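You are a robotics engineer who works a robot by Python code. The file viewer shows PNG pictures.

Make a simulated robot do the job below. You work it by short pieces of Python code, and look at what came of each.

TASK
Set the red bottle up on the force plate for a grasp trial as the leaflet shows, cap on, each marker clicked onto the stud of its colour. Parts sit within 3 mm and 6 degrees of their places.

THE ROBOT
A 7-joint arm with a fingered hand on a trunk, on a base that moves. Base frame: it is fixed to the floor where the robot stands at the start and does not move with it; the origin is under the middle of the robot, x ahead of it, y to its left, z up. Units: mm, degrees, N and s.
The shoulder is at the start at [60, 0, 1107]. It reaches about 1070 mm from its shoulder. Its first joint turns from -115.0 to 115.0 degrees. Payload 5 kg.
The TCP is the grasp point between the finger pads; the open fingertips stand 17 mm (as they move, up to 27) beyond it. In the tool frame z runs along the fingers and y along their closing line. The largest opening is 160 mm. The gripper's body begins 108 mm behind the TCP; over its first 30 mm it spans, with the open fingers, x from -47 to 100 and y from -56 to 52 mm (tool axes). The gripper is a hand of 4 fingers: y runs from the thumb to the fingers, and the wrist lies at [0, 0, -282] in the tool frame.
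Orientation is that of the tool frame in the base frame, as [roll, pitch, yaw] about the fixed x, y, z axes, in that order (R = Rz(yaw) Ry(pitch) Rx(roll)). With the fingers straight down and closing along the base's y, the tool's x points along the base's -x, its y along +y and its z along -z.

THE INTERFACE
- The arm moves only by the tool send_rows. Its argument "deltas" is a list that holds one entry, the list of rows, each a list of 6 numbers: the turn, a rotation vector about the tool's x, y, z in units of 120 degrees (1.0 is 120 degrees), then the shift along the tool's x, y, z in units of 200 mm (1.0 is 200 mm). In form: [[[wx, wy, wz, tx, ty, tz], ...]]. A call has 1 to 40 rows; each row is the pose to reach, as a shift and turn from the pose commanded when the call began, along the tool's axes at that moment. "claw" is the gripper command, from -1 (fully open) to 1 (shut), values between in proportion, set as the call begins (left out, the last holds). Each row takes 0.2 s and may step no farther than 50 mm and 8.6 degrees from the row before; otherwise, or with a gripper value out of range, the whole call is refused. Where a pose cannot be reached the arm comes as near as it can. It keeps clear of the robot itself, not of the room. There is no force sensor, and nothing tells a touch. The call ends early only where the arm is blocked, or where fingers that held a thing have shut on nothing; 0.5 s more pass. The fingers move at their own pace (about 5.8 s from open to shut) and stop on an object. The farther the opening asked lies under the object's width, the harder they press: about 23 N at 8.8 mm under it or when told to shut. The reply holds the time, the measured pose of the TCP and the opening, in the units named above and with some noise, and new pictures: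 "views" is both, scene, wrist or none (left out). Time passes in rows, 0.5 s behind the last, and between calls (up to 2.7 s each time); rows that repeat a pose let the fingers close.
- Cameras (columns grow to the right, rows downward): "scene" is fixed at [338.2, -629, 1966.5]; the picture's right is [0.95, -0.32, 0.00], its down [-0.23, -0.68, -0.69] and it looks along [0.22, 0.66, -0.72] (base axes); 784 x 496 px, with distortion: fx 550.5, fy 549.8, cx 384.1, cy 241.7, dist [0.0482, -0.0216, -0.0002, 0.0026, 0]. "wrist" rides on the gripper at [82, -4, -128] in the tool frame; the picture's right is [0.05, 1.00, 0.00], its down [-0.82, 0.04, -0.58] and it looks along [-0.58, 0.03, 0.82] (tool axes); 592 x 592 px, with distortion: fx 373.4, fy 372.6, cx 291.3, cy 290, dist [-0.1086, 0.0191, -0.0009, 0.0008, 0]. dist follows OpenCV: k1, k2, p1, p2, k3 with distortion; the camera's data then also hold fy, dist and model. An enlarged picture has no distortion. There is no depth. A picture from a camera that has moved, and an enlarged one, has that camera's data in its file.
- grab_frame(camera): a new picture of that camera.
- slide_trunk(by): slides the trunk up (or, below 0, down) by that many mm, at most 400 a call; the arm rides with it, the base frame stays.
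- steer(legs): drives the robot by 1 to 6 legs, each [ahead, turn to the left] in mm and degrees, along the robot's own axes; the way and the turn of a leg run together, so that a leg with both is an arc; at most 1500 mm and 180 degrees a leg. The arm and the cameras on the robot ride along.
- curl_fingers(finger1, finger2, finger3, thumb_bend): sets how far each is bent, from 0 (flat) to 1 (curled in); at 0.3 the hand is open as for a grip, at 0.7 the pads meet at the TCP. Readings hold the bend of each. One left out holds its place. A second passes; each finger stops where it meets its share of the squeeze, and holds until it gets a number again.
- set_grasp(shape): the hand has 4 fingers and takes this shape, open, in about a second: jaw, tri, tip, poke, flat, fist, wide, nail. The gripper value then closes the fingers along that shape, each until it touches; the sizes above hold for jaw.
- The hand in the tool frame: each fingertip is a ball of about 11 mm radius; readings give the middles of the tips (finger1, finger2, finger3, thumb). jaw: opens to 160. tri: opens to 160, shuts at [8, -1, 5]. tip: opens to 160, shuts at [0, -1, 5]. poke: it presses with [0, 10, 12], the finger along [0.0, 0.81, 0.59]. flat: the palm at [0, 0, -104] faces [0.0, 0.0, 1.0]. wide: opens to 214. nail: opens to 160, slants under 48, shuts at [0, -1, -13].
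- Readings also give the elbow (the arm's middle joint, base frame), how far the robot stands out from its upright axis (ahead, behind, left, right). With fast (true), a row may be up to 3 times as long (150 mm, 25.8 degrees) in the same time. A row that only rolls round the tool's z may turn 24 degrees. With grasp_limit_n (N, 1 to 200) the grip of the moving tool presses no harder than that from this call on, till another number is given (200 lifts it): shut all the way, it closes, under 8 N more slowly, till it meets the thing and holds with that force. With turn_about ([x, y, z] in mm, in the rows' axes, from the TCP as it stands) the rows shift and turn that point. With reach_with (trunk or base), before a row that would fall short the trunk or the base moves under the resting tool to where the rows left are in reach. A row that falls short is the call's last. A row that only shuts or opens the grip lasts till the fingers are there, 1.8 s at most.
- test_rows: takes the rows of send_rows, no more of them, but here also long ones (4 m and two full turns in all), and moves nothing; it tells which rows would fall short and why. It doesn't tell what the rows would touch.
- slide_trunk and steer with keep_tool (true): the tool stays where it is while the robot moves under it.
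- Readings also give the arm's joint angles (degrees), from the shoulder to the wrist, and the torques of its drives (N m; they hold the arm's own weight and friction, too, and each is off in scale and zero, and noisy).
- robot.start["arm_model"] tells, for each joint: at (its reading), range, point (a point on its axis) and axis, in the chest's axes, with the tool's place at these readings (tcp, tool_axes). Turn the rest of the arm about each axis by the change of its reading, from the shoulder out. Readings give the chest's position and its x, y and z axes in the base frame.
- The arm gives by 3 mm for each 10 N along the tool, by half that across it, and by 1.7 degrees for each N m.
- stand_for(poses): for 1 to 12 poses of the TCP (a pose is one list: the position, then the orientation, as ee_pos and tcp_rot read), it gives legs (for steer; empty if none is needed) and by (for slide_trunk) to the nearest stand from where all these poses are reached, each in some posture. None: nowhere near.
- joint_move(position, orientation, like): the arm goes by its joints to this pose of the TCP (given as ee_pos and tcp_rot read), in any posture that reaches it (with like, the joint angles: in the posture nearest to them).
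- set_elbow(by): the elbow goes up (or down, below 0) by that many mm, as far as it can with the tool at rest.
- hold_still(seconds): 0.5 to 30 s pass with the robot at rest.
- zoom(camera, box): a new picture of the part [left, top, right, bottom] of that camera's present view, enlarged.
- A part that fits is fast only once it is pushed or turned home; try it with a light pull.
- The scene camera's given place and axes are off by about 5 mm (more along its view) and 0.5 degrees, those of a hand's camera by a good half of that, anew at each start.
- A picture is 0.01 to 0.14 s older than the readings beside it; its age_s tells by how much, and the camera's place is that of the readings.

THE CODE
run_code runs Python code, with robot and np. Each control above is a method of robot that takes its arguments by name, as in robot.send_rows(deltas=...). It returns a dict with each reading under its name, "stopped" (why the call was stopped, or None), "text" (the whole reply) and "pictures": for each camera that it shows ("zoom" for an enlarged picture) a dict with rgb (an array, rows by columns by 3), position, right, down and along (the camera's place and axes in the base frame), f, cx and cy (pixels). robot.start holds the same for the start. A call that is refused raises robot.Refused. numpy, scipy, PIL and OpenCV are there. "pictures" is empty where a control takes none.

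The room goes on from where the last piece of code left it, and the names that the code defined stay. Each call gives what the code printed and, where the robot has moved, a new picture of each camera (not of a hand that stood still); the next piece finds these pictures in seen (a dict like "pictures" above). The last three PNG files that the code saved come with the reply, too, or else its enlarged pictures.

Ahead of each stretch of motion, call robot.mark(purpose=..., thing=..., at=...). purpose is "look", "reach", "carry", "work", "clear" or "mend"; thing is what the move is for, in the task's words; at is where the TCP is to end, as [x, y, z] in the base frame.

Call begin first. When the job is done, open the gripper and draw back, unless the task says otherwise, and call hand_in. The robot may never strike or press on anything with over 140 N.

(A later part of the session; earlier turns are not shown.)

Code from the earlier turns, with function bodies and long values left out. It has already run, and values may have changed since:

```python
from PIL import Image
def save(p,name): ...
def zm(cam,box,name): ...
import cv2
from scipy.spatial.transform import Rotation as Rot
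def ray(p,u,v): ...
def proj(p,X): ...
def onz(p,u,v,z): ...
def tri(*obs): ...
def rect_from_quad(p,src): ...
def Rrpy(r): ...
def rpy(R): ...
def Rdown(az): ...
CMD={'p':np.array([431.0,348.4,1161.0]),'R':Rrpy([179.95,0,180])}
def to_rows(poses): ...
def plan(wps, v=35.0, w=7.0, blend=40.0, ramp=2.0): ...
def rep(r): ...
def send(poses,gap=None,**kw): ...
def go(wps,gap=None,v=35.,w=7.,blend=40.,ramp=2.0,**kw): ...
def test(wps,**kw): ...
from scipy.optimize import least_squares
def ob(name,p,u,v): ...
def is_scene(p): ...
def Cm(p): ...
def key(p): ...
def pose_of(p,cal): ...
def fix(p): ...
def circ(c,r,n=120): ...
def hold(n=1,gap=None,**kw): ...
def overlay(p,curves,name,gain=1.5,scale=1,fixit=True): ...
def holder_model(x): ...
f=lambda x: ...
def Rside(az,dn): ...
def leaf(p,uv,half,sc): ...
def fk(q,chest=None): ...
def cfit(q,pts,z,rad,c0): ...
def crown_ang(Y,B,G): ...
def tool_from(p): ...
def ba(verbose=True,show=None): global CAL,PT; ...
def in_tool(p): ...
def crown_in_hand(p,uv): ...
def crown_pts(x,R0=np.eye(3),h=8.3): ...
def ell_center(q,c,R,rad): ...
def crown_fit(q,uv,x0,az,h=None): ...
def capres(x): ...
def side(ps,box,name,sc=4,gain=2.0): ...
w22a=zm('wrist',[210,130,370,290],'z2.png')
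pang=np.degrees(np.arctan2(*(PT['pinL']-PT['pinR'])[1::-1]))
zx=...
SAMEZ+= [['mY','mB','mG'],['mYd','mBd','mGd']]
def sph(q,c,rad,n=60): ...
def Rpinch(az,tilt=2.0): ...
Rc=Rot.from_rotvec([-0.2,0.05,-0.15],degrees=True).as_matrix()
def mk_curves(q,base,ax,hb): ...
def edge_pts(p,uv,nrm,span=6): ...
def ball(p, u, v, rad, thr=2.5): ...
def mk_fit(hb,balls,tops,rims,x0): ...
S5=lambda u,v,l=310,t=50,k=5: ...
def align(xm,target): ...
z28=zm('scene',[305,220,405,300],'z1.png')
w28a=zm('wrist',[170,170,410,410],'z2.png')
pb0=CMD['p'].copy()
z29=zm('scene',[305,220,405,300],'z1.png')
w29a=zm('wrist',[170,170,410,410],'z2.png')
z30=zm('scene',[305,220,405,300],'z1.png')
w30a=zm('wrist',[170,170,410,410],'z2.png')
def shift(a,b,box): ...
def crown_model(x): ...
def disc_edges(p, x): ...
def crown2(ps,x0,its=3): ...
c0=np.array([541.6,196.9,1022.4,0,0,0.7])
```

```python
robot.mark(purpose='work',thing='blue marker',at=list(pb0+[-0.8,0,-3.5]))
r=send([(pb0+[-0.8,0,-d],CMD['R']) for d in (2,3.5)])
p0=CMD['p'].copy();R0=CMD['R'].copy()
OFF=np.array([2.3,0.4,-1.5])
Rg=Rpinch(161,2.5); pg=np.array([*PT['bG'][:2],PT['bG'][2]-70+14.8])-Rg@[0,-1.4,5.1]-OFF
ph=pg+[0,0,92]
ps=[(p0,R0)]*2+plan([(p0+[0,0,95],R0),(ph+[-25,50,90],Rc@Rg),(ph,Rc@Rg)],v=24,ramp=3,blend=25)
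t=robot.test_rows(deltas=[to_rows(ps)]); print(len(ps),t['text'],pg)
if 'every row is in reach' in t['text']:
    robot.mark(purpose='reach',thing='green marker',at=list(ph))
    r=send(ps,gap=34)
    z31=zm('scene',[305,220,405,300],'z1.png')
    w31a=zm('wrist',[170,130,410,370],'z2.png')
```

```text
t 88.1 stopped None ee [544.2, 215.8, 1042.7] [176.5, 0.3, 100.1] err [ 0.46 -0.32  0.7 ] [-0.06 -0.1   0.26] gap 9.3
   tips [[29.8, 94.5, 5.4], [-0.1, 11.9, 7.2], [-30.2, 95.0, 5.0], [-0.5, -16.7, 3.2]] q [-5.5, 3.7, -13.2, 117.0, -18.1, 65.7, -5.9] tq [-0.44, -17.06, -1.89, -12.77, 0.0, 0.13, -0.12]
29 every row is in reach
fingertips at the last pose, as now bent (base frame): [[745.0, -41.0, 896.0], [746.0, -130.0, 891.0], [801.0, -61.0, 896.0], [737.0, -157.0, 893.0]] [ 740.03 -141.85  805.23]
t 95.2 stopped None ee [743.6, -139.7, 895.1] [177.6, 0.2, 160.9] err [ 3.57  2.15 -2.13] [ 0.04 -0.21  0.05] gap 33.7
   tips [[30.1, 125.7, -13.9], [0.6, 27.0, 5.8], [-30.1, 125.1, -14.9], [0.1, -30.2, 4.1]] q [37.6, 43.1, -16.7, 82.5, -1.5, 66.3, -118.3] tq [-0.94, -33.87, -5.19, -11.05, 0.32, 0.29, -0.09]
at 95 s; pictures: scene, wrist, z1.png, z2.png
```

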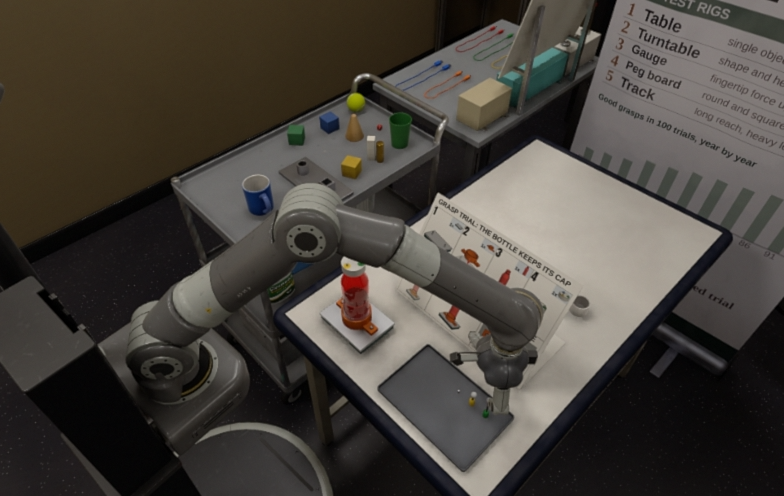

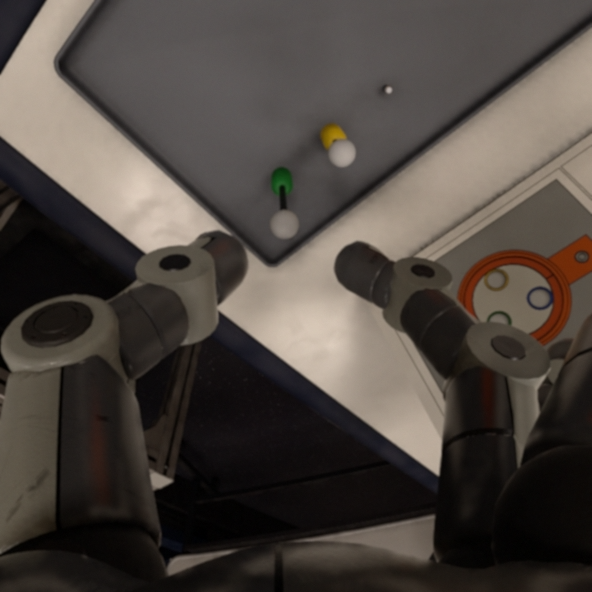

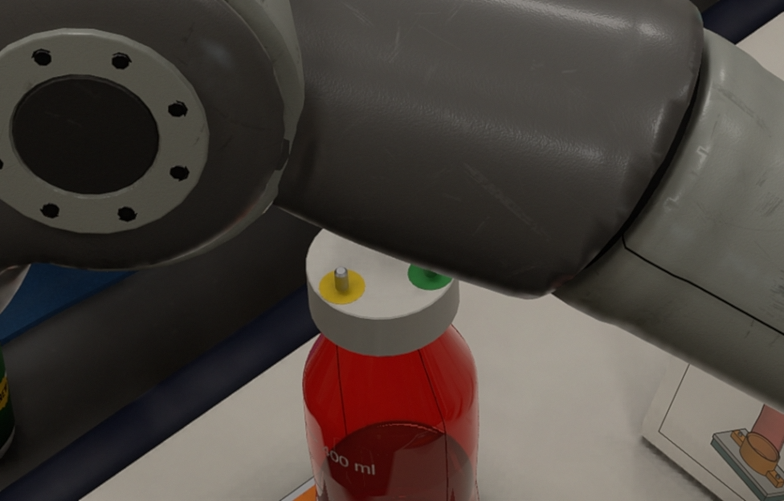

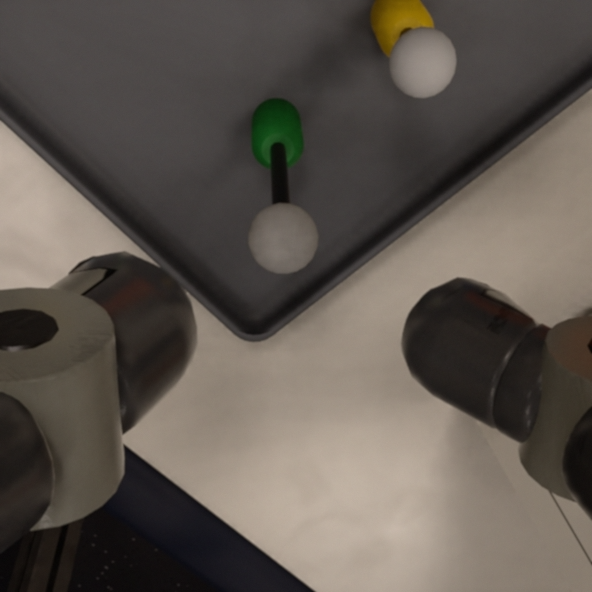

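```python
b1=ball(w31a,283,238,35);b2=ball(w31a,423,63,34);print(b1,b2)
ob('bG',w31a,*b1[:2]);ob('bY',w31a,*b2[:2])
ba(show=['bY','bG'])
pt,Rt=tool_from(w31a);off=pt-CMD['p'];print('off',off)
OFF=0.7*off+0.3*(np.array(r['ee_pos'])-CMD['p'])+[0.5,0,0]
BT=np.array([0,-1.9,20.2])
pg=PT['bG']-[0,0,70]-Rg@BT-OFF
robot.mark(purpose='reach',thing='green marker',at=list(pg))
r=go([(pg+[0,0,75],Rc@Rg),(pg,Rc@Rg)],v=13)
w32a=zm('wrist',[170,170,410,410],'z2.png')
q=in_tool(w32a);axt=Rg.T@[0,0,1]
overlay(q,mk_curves(q,BT,axt,70),'z2.png',gain=2.5,scale=1.6,fixit=False)
def ball_at(p,X,q=None):
    q=q or fix(p);u,v=proj(q,X)[0];return ball(p,u,v,7*p['f']/((X-q['position'])@q['along']))
```

```text
(np.float64(282.93784082041424), np.float64(238.42974511010385), np.float64(184.11465886182023), np.float64(0.03074567602480549)) (np.float64(422.22345008425697), np.float64(62.272488720869205), np.float64(203.0899075502774), np.float64(0.035609330946272166))
cost 68.39133704850717 scene [-5.05 -4.07  1.07 -0.14  0.23  0.19] [2.17 1.91 1.84 0.07 0.09 0.06] 
wrist [-0.87 -0.48  5.81 -0.   -0.01 -0.03] [0.53 0.54 0.85 0.07 0.06 0.08]
bG [ 742.21 -142.28  853.79] [0.62 0.54 0.91] [0.3, 0.9, 0.4, 0.2]
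bY [ 725.34 -105.88  825.8 ] [0.58 0.51 0.9 ] [0.4, 0.3, 0.4, 0.2, 0.7, 0.6, 0.2, 0.2]
off [ 3.82  1.4  -1.33]
t 97.3 stopped None ee [741.4, -141.6, 804.2] [177.6, 0.2, 160.8] err [ 3.11  1.35 -1.43] [ 0.04 -0.21 -0.05] gap 33.7
   tips [[30.1, 125.7, -13.9], [0.6, 27.0, 5.8], [-30.1, 125.1, -14.9], [0.1, -30.2, 4.1]] q [38.3, 50.6, -15.5, 83.9, 4.6, 55.9, -117.5] tq [-1.57, -33.94, -4.96, -9.62, 0.28, 0.23, -0.07]
at 97 s; pictures: scene, wrist, z2.png
```

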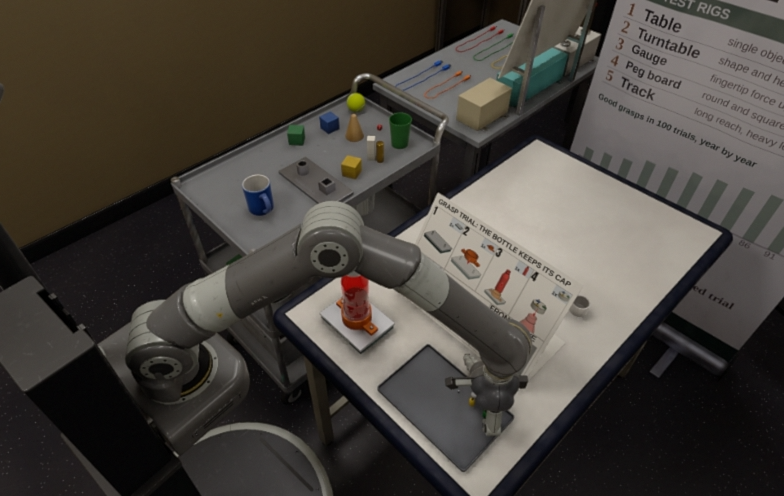

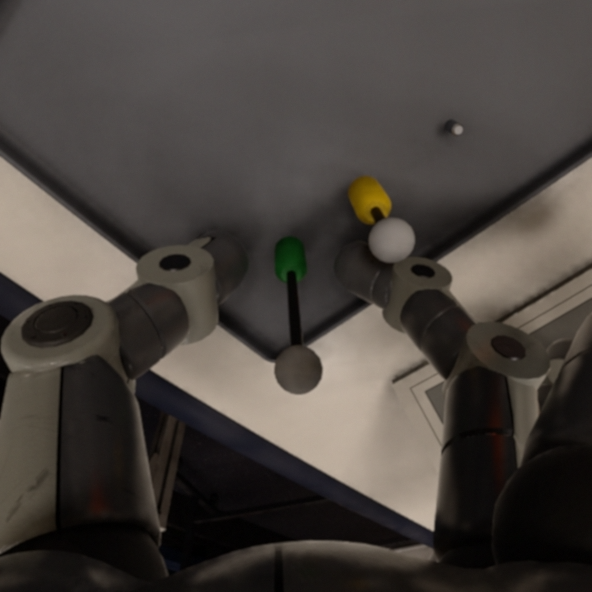

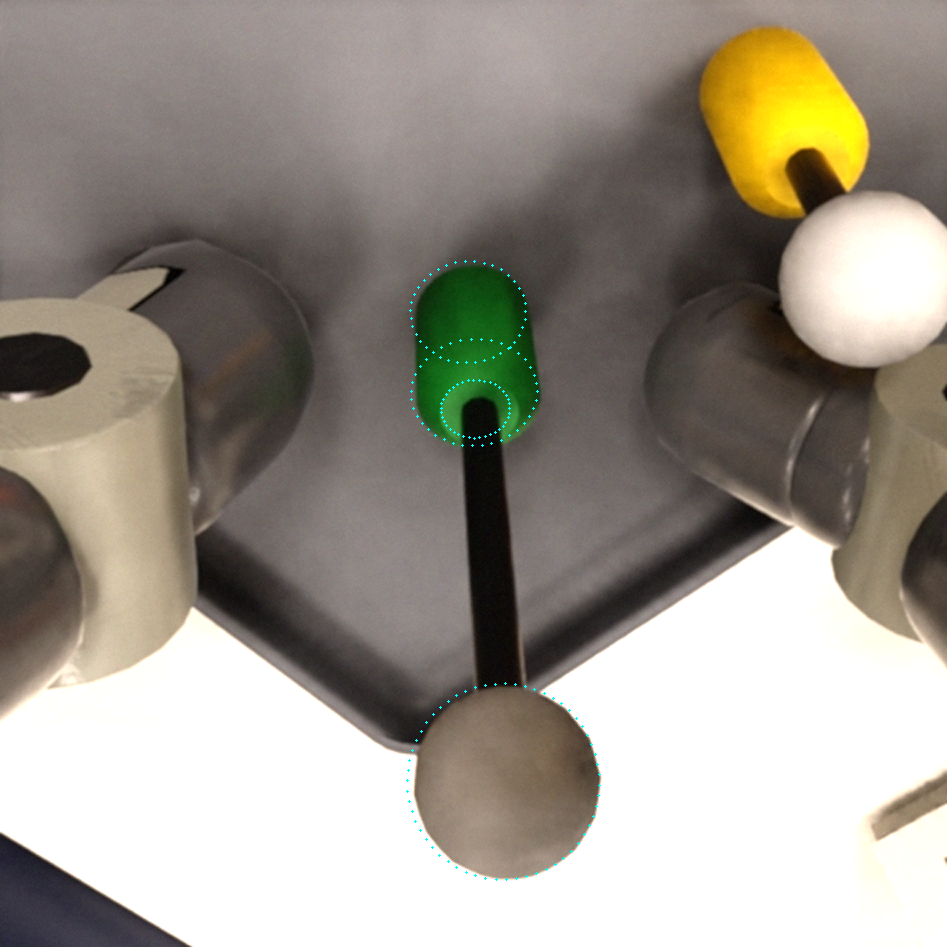

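```python
r=hold(1,gap=0,grasp_limit_n=20)
w33a=zm('wrist',[170,170,410,410],'z3.png')
b_=ball(w33a,317,489,59);print(b_)
Rp=Rpinch(145,2.5); pp=PT['mG']+[-1.4,0.3,10]-Rp@BT-[0.2,0,-0.5]
if 7<r['finger_gap']<14 and abs(b_[0]-317)<15 and abs(b_[1]-489)<15 and b_[3]<0.06:
    wp=[(CMD['p']+[0,0,95],CMD['R']),(pp+[35,-60,28],Rc@Rp),(pp,Rc@Rp)]
    t=test(wp,v=26,ramp=3)
    robot.mark(purpose='carry',thing='green marker',at=list(pp))
    r=go(wp,v=26,ramp=3)
    z34=zm('scene',[305,220,405,300],'z1.png')
    w34a=zm('wrist',[170,170,410,410],'z2.png')
    w34b=zm('wrist',[225,160,375,310],'z3.png')
    side([z34],(290,60,510,360),'z1.png',gain=1.6,sc=3.5)
```

```text
t 99.0 stopped None ee [741.5, -142.7, 804.0] [177.6, 0.3, 160.8] err [ 3.21  0.25 -1.63] [ 0.01 -0.3  -0.05] gap 8.8
   tips [[30.0, 114.4, -5.0], [1.2, 13.6, 5.6], [-29.5, 113.8, -5.8], [0.4, -15.0, 2.9]] q [38.4, 50.7, -15.5, 84.0, 4.7, 55.7, -117.5] tq [-1.07, -35.02, -4.62, -10.23, 0.32, 0.39, -0.13]
(np.float64(316.46033651466814), np.float64(482.36842779413547), np.float64(108.15207499732159), np.float64(0.0879704841580824))
at 99 s; pictures: scene, wrist, z3.png
```

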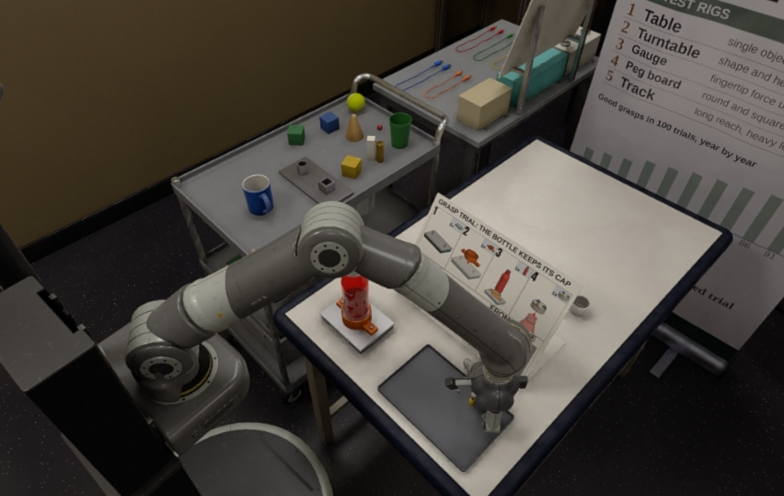

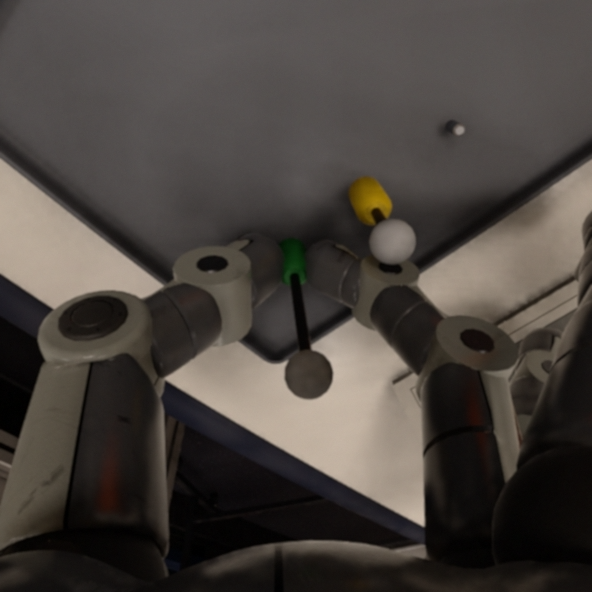

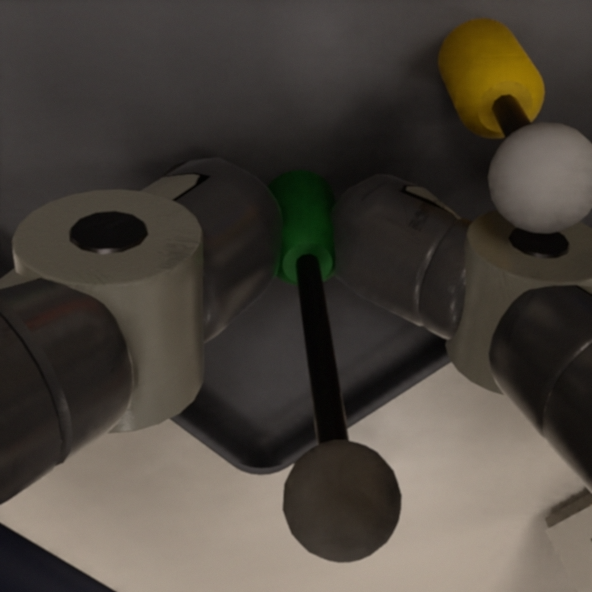

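```python
Rp=Rpinch(145,4.8); pp=PT['mG']+[-1.4,0.3,10]-Rp@[-0.3,-0.8,20]-[0.2,0,-0.5]
wp=[(CMD['p']+[0,0,95],CMD['R']),(pp+[35,-60,28],Rc@Rp),(pp,Rc@Rp)]
t=test(wp,v=26,ramp=4)
robot.mark(purpose='carry',thing='green marker',at=list(pp))
r=go(wp,v=26,ramp=4)
z34=zm('scene',[305,220,405,300],'z1.png')
w34a=zm('wrist',[170,170,410,410],'z2.png')
w34b=zm('wrist',[225,160,375,310],'z3.png')
side([z34],(290,60,510,360),'z1.png',gain=1.6,sc=3.5)
```

```text
24 every row is in reach
fingertips at the last pose, as now bent (base frame): [[596.0, 295.0, 1077.0], [564.0, 197.0, 1057.0], [646.0, 261.0, 1077.0], [548.0, 173.0, 1057.0]]
t 104.2 stopped None ee [557.0, 184.6, 1061.9] [175.4, -0.1, 144.9] err [ 1.81 -1.    0.23] [0.09 0.15 0.05] gap 8.6
   tips [[29.4, 94.7, 3.9], [1.2, 13.6, 5.6], [-30.4, 95.6, 4.4], [0.4, -15.0, 2.9]] q [3.2, 2.4, -11.1, 115.6, -14.9, 68.8, -60.4] tq [-0.37, -16.63, -1.68, -12.64, 0.3, 0.24, -0.12]
at 104 s; pictures: scene, wrist, z2.png, z3.png, z1.png
```

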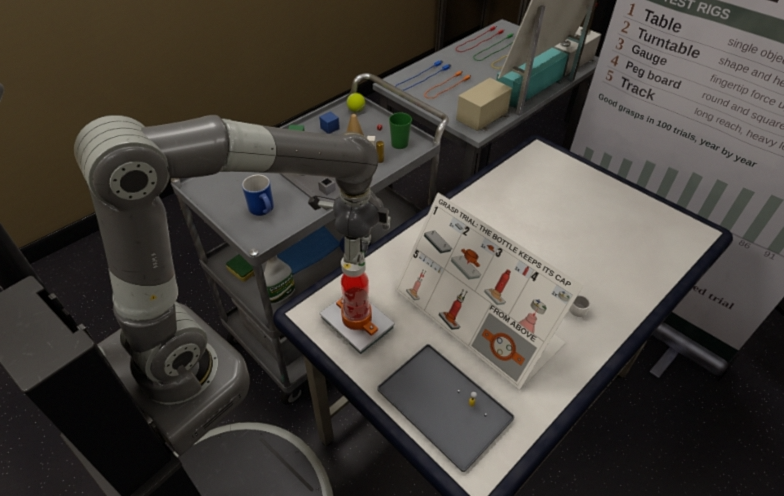

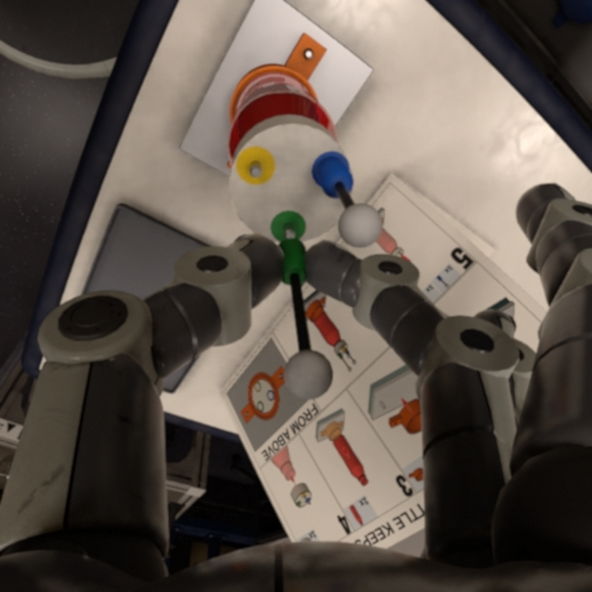

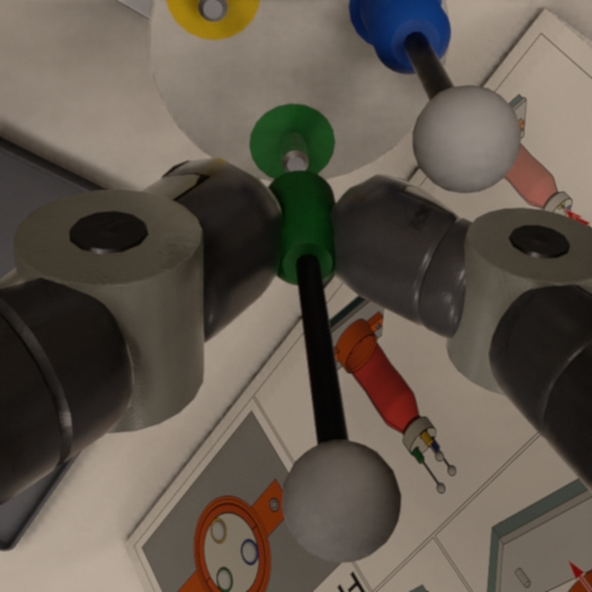

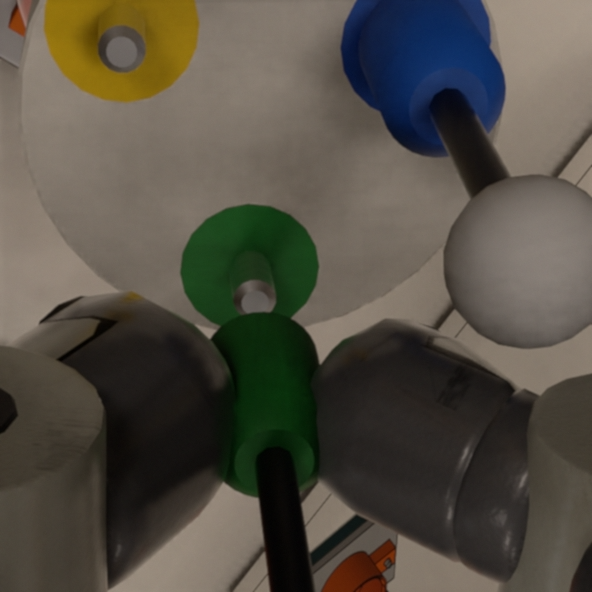

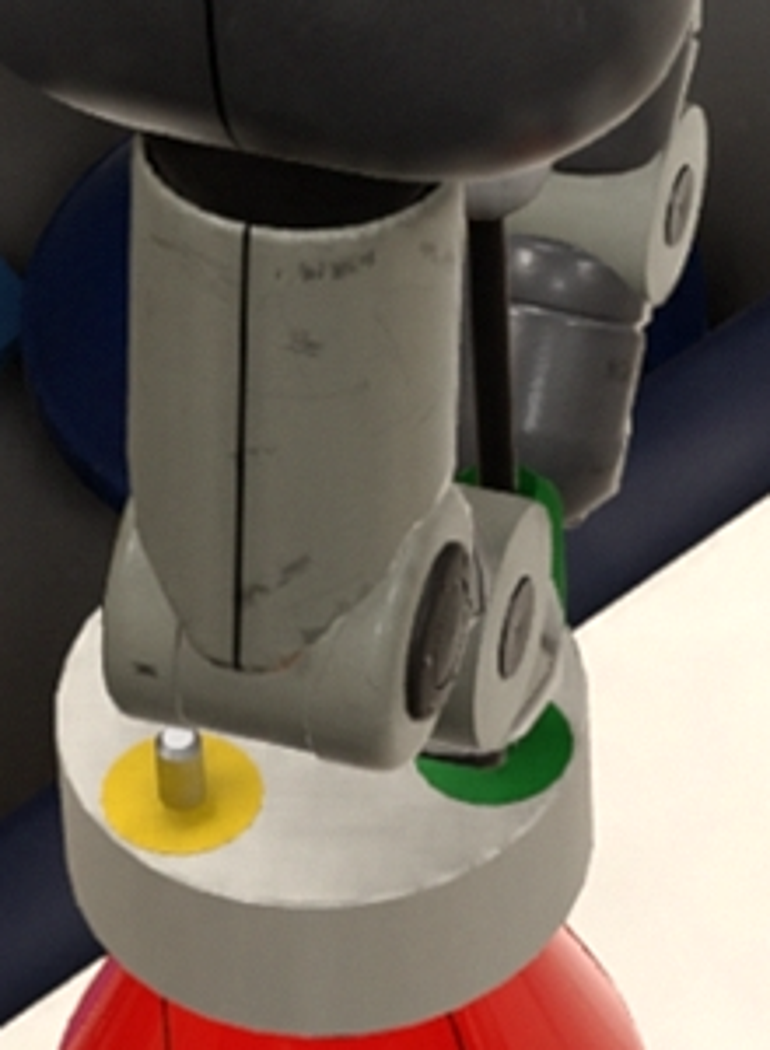

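```python
w34c=zm('wrist',[160,0,420,260],'z2.png')
S3=lambda u,v:S5(u,v,290,60,3.5)
def stem_pts(p,rows,uc):
    im=np.asarray(p['rgb']).astype(float).sum(2);out=[]
    for v,u0 in zip(rows,uc):
        e,_=edge_pts(p,np.array([[u0-5.3,v],[u0+5.3,v]]),np.array([[-1.,0],[1.,0]]),3);out.append((p,e[:,0].mean(),v));print(e[:,0],end=' ')
    return out
sp=stem_pts(z34,[128,150,175,195],[428.6,429.6,430.8,431.8])
print(proj(fix(w34c),[PT[k] for k in ('pinL','c_near','c_far')]))
```

```text
[422.83 433.26] [422.17 434.69] [425.47 435.43] [426.92 435.73] [[337.39 144.61]
 [ 61.49 353.45]
 [476.38 177.92]]
at 104 s; pictures: z2.png
```

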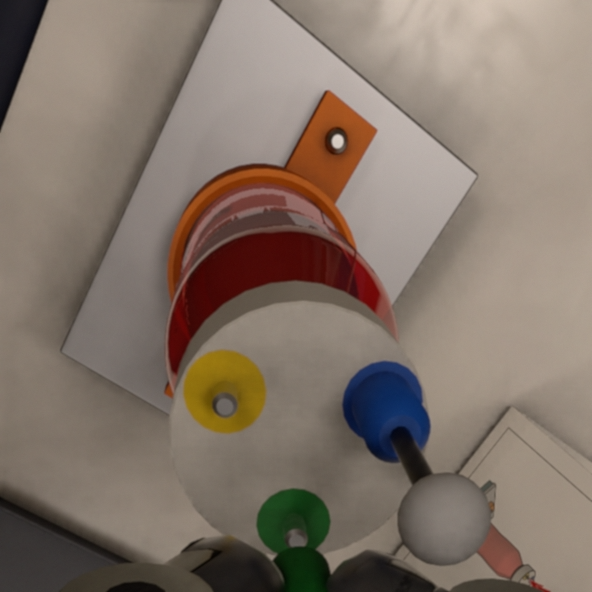

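```python
ob('pinL',w34c,337.5,141.5);ob('c_near',w34c,62,351);ob('c_far',w34c,477,175)
ob('nY',w34b,121.5,52.5);ob('nY',z34,*S3(178.5,739));SAMEZ.append(['nY','mY'])
ba(show=['nY','mY'])
x=crown2([z34,w34c,w34b],[540.2,197.2,1022.4,0,0,-0.8]);cs,R=crown_model(x);print(cs[2],(PT['pinL']+PT['pinR'])/2)
print('stud top',onz(fix(w34b),255.5,301.5,cs[2][2]+8.8))
bw=ball(w34a,342,501,59);bb=ball(w34a,467,139,53);print(bw,bb,np.linalg.norm(cs[1]+[0,0,56.2]-fix(w34a)['position']),proj(fix(w34a),cs[1]+[0,0,56.2]))
def mk_fit(hb,balls,tops,rims,x0,stems=(),rng=None):
    def f(x):
        ax=np.array([np.sin(np.radians(x[3])),np.sin(np.radians(x[4])),1]);ax/=np.linalg.norm(ax);b=x[:3];o_=[]
        for lst,h,w in ((balls,hb,1),(tops,20,0.6)):
            for p,u,v in lst:
                o,d=ray(fix(p),u,v);o_+=list(w*np.cross(b+ax*h-o,d))
        for p,u,v in rims:
            o,d=ray(fix(p),u,v);X=o+d*((b-o)@ax)/(d@ax);o_.append(0.5*(np.linalg.norm(X-b)-6.5))
        for p,u,v in stems:
            o,d=ray(fix(p),u,v);n=np.cross(d,ax);o_.append(0.6*(b-o)@n/np.linalg.norm(n))
        if rng: o_.append(0.1*(np.linalg.norm(b+ax*hb-fix(balls[0][0])['position'])-rng))
        return o_
    s=least_squares(f,[*x0,0,0]);print('base',s.x[:3],'lean to x,y',s.x[3:],'res',np.abs(s.fun).max(),s.fun[-1]);return s.x
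xm=mk_fit(70,[(w34a,*bw[:2])],[(w34b,273.5,462)],[(w34b,*a) for a in [(262,312.5),(228,320),(212,337),(300,326),(318,355)]],cs[2]+[0,0,19],stems=[(z34,*S3(486.5,230)),(z34,*S3(498,480)),sp[2]],rng=bw[2]*0.992)
pt,Rt=tool_from(w34b);print(xm[:3]-cs[2],'off',pt-CMD['p'],'base in tool',Rt.T@(xm[:3]-pt))
axm=np.array([np.sin(np.radians(xm[3])),np.sin(np.radians(xm[4])),1])
overlay(w34b,mk_curves(fix(w34b),xm[:3],axm,70)+[circ(c,8.45) for c in cs],'z2.png',gain=2,scale=1.6)
overlay(z34,mk_curves(fix(z34),xm[:3],axm,70)+[circ(c,8.45,40) for c in cs],'z1.png',gain=1.6,scale=4)
Image.open('z1.png').crop((1160,240,2040,1440)).save('z1.png')
```

```text
cost 69.13349003343 scene [-5.07 -4.1   1.23 -0.14  0.23  0.19] [2.11 1.91 1.82 0.07 0.09 0.06] 
wrist [-0.81 -0.5   5.91 -0.02 -0.02 -0.03] [0.53 0.54 0.84 0.07 0.06 0.08]
mY [ 524.77  188.4  1031.09] [0.53 0.52 0.87] [0.1, 0.2]
nY [ 523.08  190.12 1031.12] [0.56 0.55 0.88] [0.0, 0.1]
crown [ 540.39  197.64 1022.57   -0.02   -0.2    -1.8 ] 412 0.042062607463130064
[ 555.57  186.22 1022.63] [540.6  197.29 823.69]
stud top [ 555.52  186.36 1031.43]
(np.float64(340.6541367851446), np.float64(499.8407523488303), np.float64(108.69548134411058), np.float64(0.025319322558950308)) (np.float64(465.64388144526174), np.float64(139.17085410232863), np.float64(121.8044648883708), np.float64(0.024446733056457504)) 120.69684973835376 [[466.04 140.34]]
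base [ 557.06  184.97 1042.61] lean to x,y [-0.1  -0.41] res 0.07400798919149709 0.013857462351366224
[ 1.49 -1.25 19.98] off [ 0.57 -0.78  0.32] base in tool [-1.   -0.66 19.39]
at 104 s; pictures: z2.png, z1.png
```

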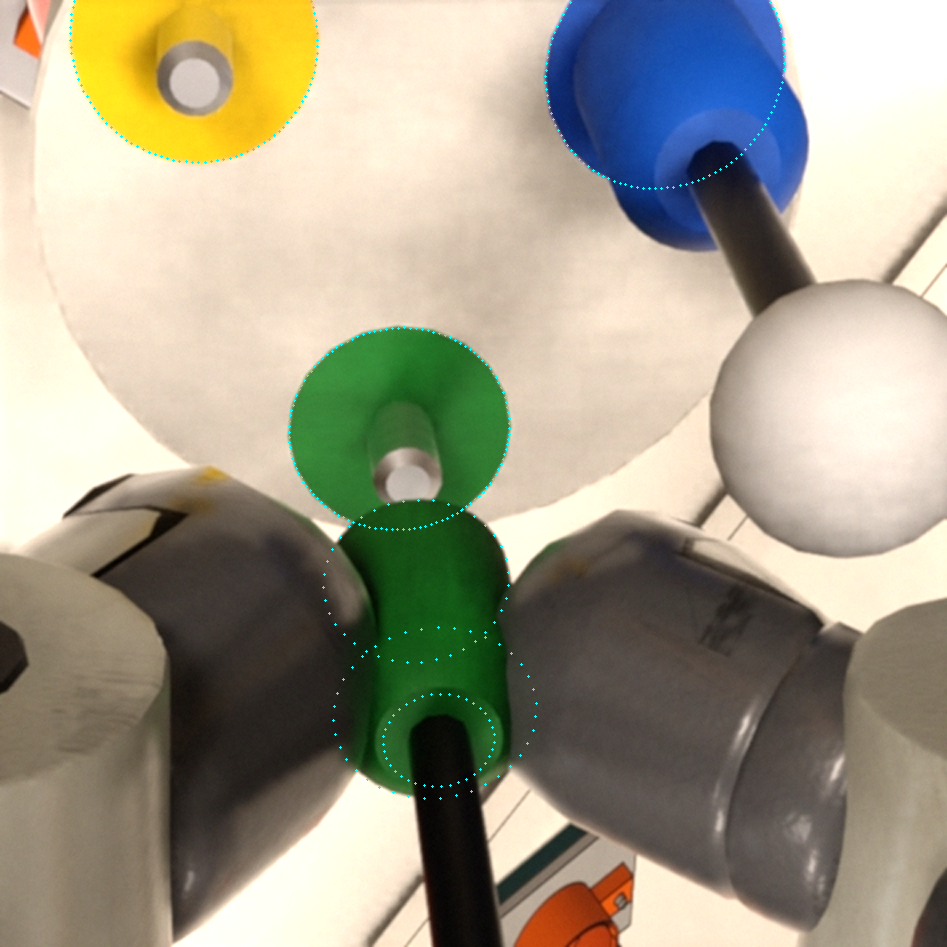

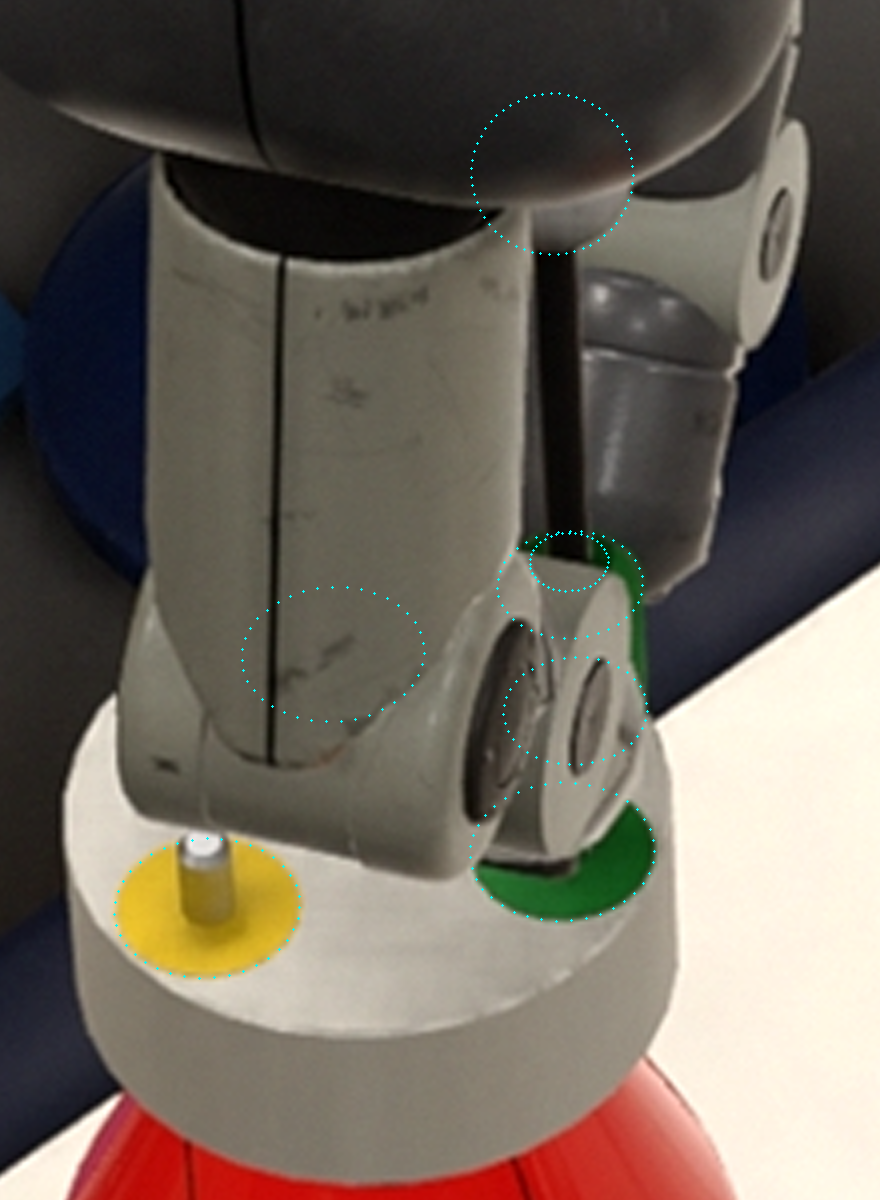

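```python
p0,Rp=align(xm,[555.55,186.45])
robot.mark(purpose='carry',thing='green marker',at=list(p0-[0,0,17.5]))
r=send([(p0-[0,0,d],Rp) for d in (2,5,8,10.5,12.5,15,17.5)])
z35=zm('scene',[305,220,405,300],'z1.png')
w35a=zm('wrist',[160,140,420,410],'z2.png')
side([z34,z35],(290,80,490,380),'z1.png',gain=1.6,sc=3)
```

```text
t 106.2 stopped None ee [554.4, 188.0, 1044.6] [175.3, 0.3, 144.9] err [0.69 0.78 0.43] [ 0.36 -0.34  0.05] gap 8.6
   tips [[29.4, 94.7, 3.9], [1.2, 13.6, 5.6], [-30.4, 95.6, 4.4], [0.4, -15.0, 2.9]] q [3.0, 3.2, -10.9, 117.5, -13.7, 65.1, -58.9] tq [-1.31, -17.11, -1.27, -12.07, 0.11, 0.13, -0.06]
at 106 s; pictures: scene, wrist, z2.png, z1.png
```

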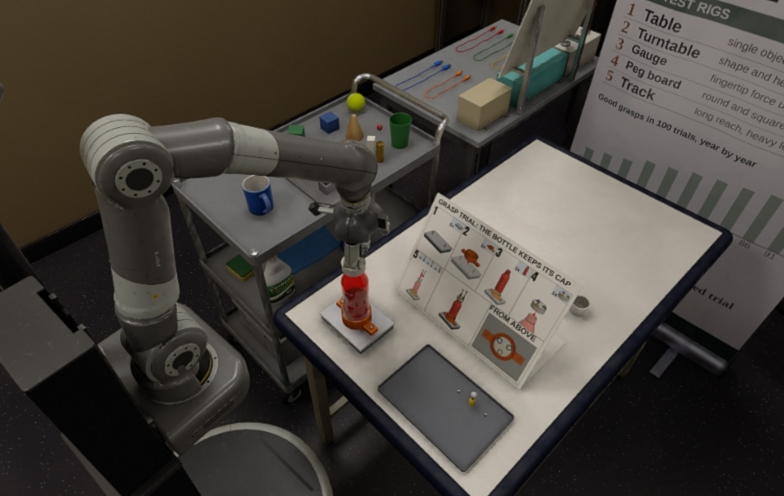

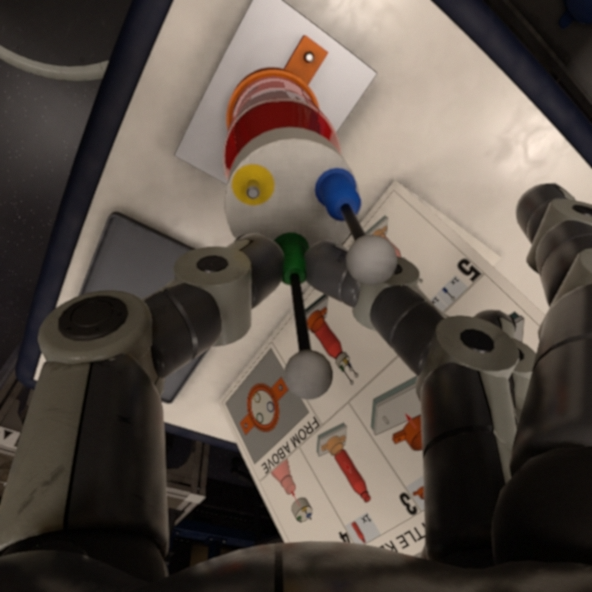

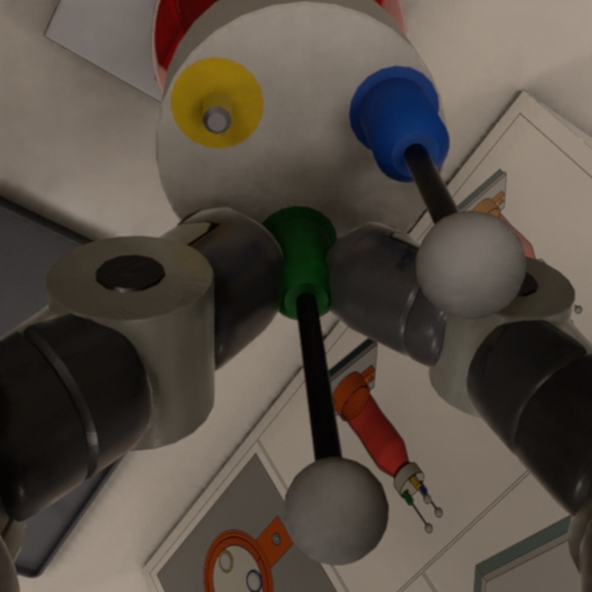

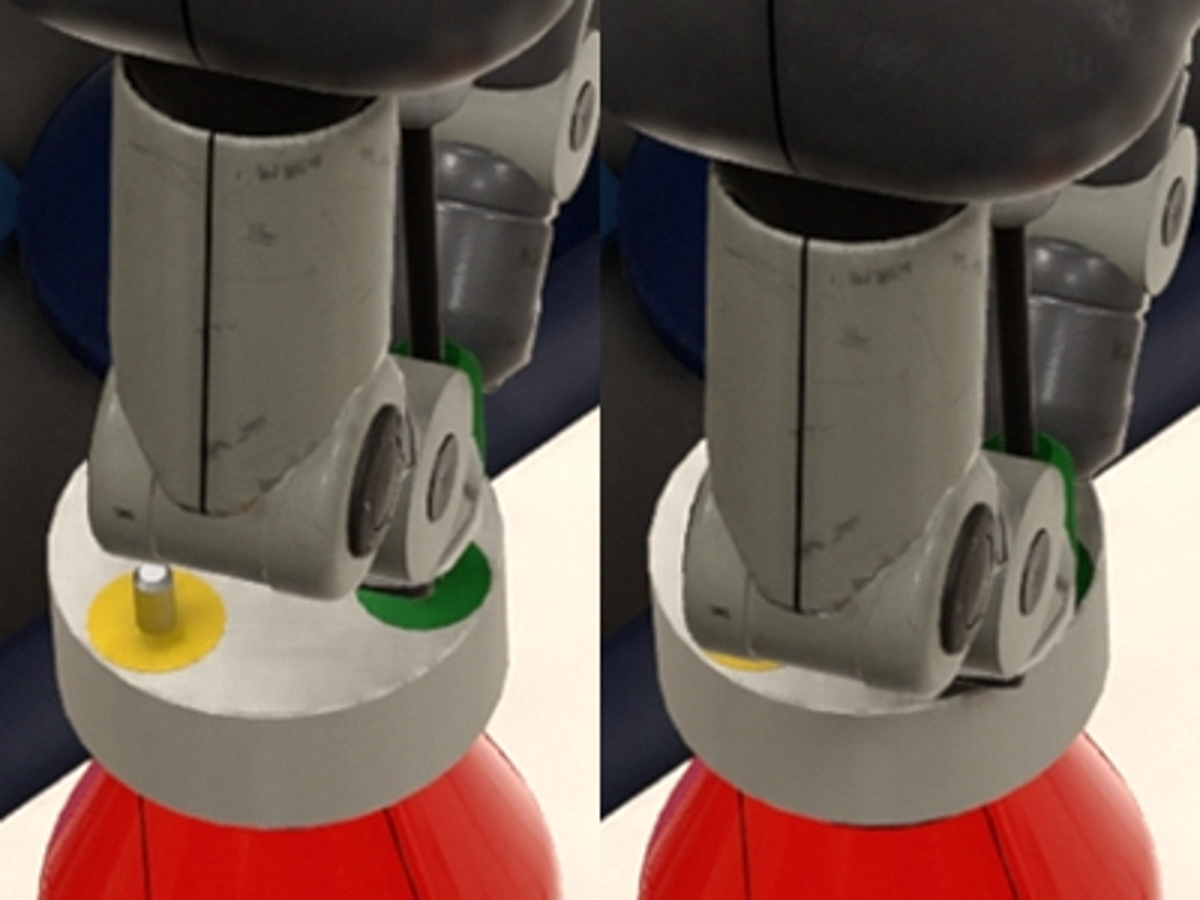

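```python
pb0=CMD['p']+[0,-0.3,0]
robot.mark(purpose='work',thing='green marker',at=list(pb0-[0,0,8]))
r=send([(pb0+[0,0,-d],CMD['R']) for d in (2,4,6,8)])
z36=zm('scene',[305,220,405,300],'z1.png')
w36a=zm('wrist',[160,140,420,410],'z2.png')
robot.mark(purpose='work',thing='green marker',at=list(pb0+[0,0,0.3]))
r=send([(pb0+[0,0,-d],CMD['R']) for d in (4.5,1.8,-0.3)])
z37=zm('scene',[305,220,405,300],'z1.png')
w37a=zm('wrist',[160,140,420,410],'z3.png')
side([z35,z36,z37],(290,120,490,380),'z1.png',gain=1.6,sc=2.7)
```

```text
t 107.1 stopped None ee [554.2, 185.4, 1040.7] [175.2, 0.3, 145.0] err [ 0.49 -1.52  4.53] [ 0.44 -0.4   0.15] gap 9.5
   tips [[29.4, 94.7, 3.9], [-0.4, 14.9, 6.0], [-30.4, 95.6, 4.4], [-0.7, -14.6, 3.8]] q [3.0, 3.5, -10.9, 117.7, -13.5, 64.5, -58.8] tq [-1.86, -9.83, -0.47, -6.3, 0.36, 0.21, -0.05]
t 108.9 stopped None ee [554.4, 186.7, 1043.9] [175.5, 0.3, 145.0] err [ 0.69 -0.22 -0.57] [ 0.19 -0.22  0.15] gap 8.4
   tips [[29.4, 94.7, 3.9], [0.0, 14.4, 6.8], [-30.4, 95.6, 4.4], [0.1, -15.5, 3.7]] q [3.0, 3.2, -10.9, 117.4, -13.9, 65.4, -58.9] tq [-1.03, -17.65, -1.31, -12.23, 0.31, 0.11, -0.05]
at 109 s; pictures: scene, wrist, z2.png, z3.png, z1.png
```

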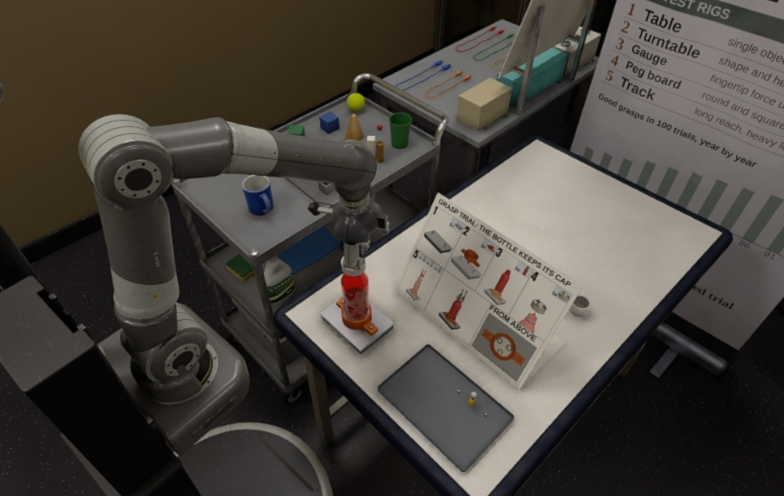

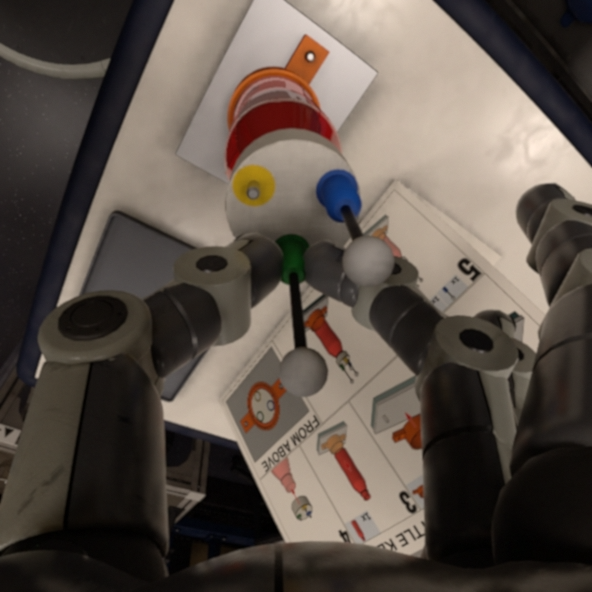

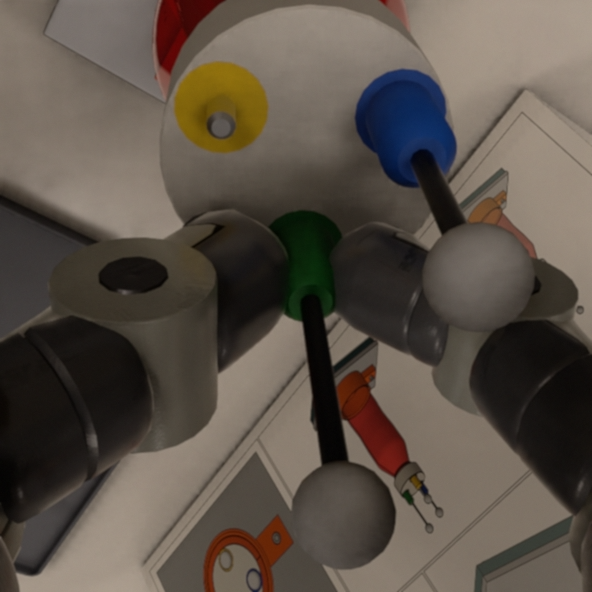

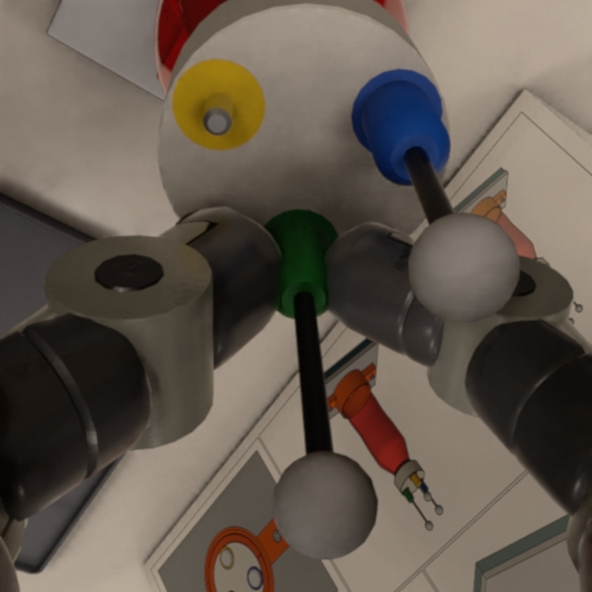

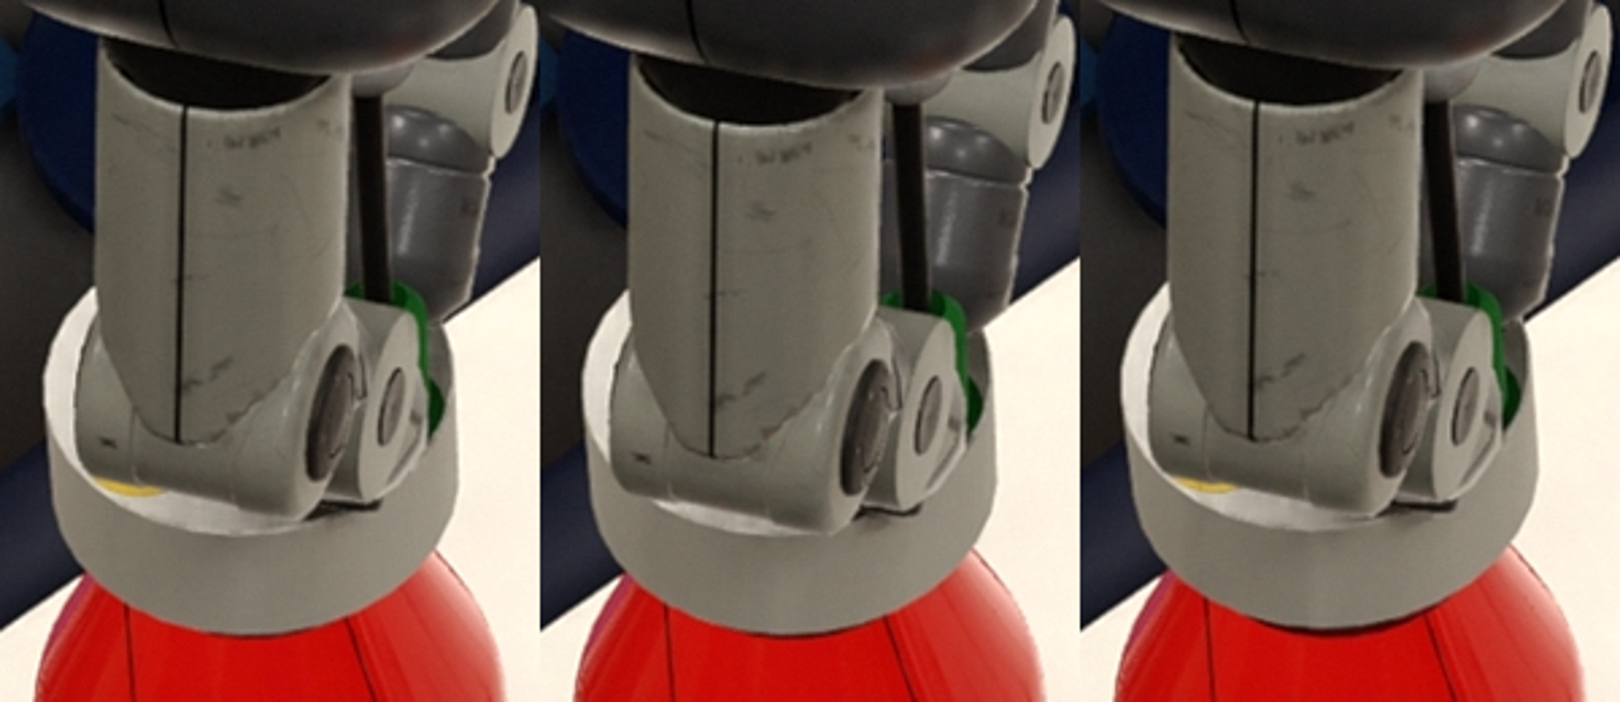

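```python
def rim_edges(p,x):
    q=fix(p);cs,R=crown_model(x);a=np.linspace(0,2*np.pi,120,endpoint=False)
    uv=proj(q,x[:3]+27.3*(np.outer(np.cos(a),R[:,0])+np.outer(np.sin(a),R[:,1])));return uv
def crown3(ps,x0,balls=(),studs=(),its=4):
    x=np.array(x0,float)
    for it in range(its):
        E=sum([disc_edges(p,x) for p in ps],[]) if it else [];RY=[(k,*ray(fix(p),*e)) for k,p,e in E]
        def f(x):
            cs,R=crown_model(x);n=R[:,2]
            o_=[np.linalg.norm(o+d*((cs[k]-o)@n)/(d@n)-cs[k])-8.45 for k,o,d in RY]+list((0.02 if it else 0.1)*(x-x0))
            for k,h,p,u,v in list(balls)+list(studs):
                o,d=ray(fix(p),u,v);o_+=list(np.cross(cs[k]+n*h-o,d))*6
            return o_
        s=least_squares(f,x,loss='soft_l1',f_scale=0.15);x=s.x
    print('crown',x,len(E),np.median(np.abs(s.fun)));return x
c0=np.array([540.4,197.6,1022.6,0,0,-1.8])
for w_,bb_,bg_,sy in ((w35a,(471,265),(337,511),(216.5,122)),(w36a,(478,277),(344,514),(221,127.5)),(w37a,(463,268),(326,505),(217,123))):
    B=ball(w_,*bb_,54);G=ball(w_,*bg_,52)
    x=crown3([w_],c0,[(1,56.2,w_,*B[:2])],[(0,8.8,w_,*sy)]);cs,R=crown_model(x)
    o,d=ray(fix(w_),*G[:2]);g=o+d*G[2]*0.991;o,d=ray(fix(w_),*B[:2]);b=o+d*B[2]*0.991
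    Ri=Rot.from_rotvec(x[3:6],degrees=True).inv()
    print('   green',Ri.apply(g-cs[2]),'blue',Ri.apply(b-cs[1]),'dist',np.linalg.norm(g-b),np.hypot(32.9,14),'px',G[:2]-proj(fix(w_),cs[2]+R[:,2]*70.2)[0],B[3],G[3])
w37b=zm('wrist',[235,205,355,325],'z3.png')
side([w37b],(150,60,450,420),'z3.png',gain=3,sc=2.5)
```

```text
crown [ 540.5   197.79 1022.59   -0.06   -0.37   -0.99] 120 0.03445101937113204
   green [ 0.14 -0.33 71.73] blue [-0.2   0.04 56.48] dist 36.706212798109405 35.754859809541976 px [-0.3 10.3] 0.04611593868343267 0.0325774686285949
crown [ 541.23  197.72 1021.28    0.4    -0.07   -0.42] 122 0.026846917918631377
   green [ 0.16  0.11 70.13] blue [-0.3   0.04 56.58] dist 35.70887303392984 35.754859809541976 px [ 1.24 -0.06] 0.04040361903641809 0.03719106896661639
crown [ 540.98  198.   1023.82    0.76   -1.8    -0.83] 124 0.025227970606830574
   green [ 0.09  0.02 70.23] blue [-0.18  0.03 56.47] dist 35.778964410134414 35.754859809541976 px [0.49 0.47] 0.035286896637245935 0.03232751807582268
at 109 s; pictures: z3.png
```

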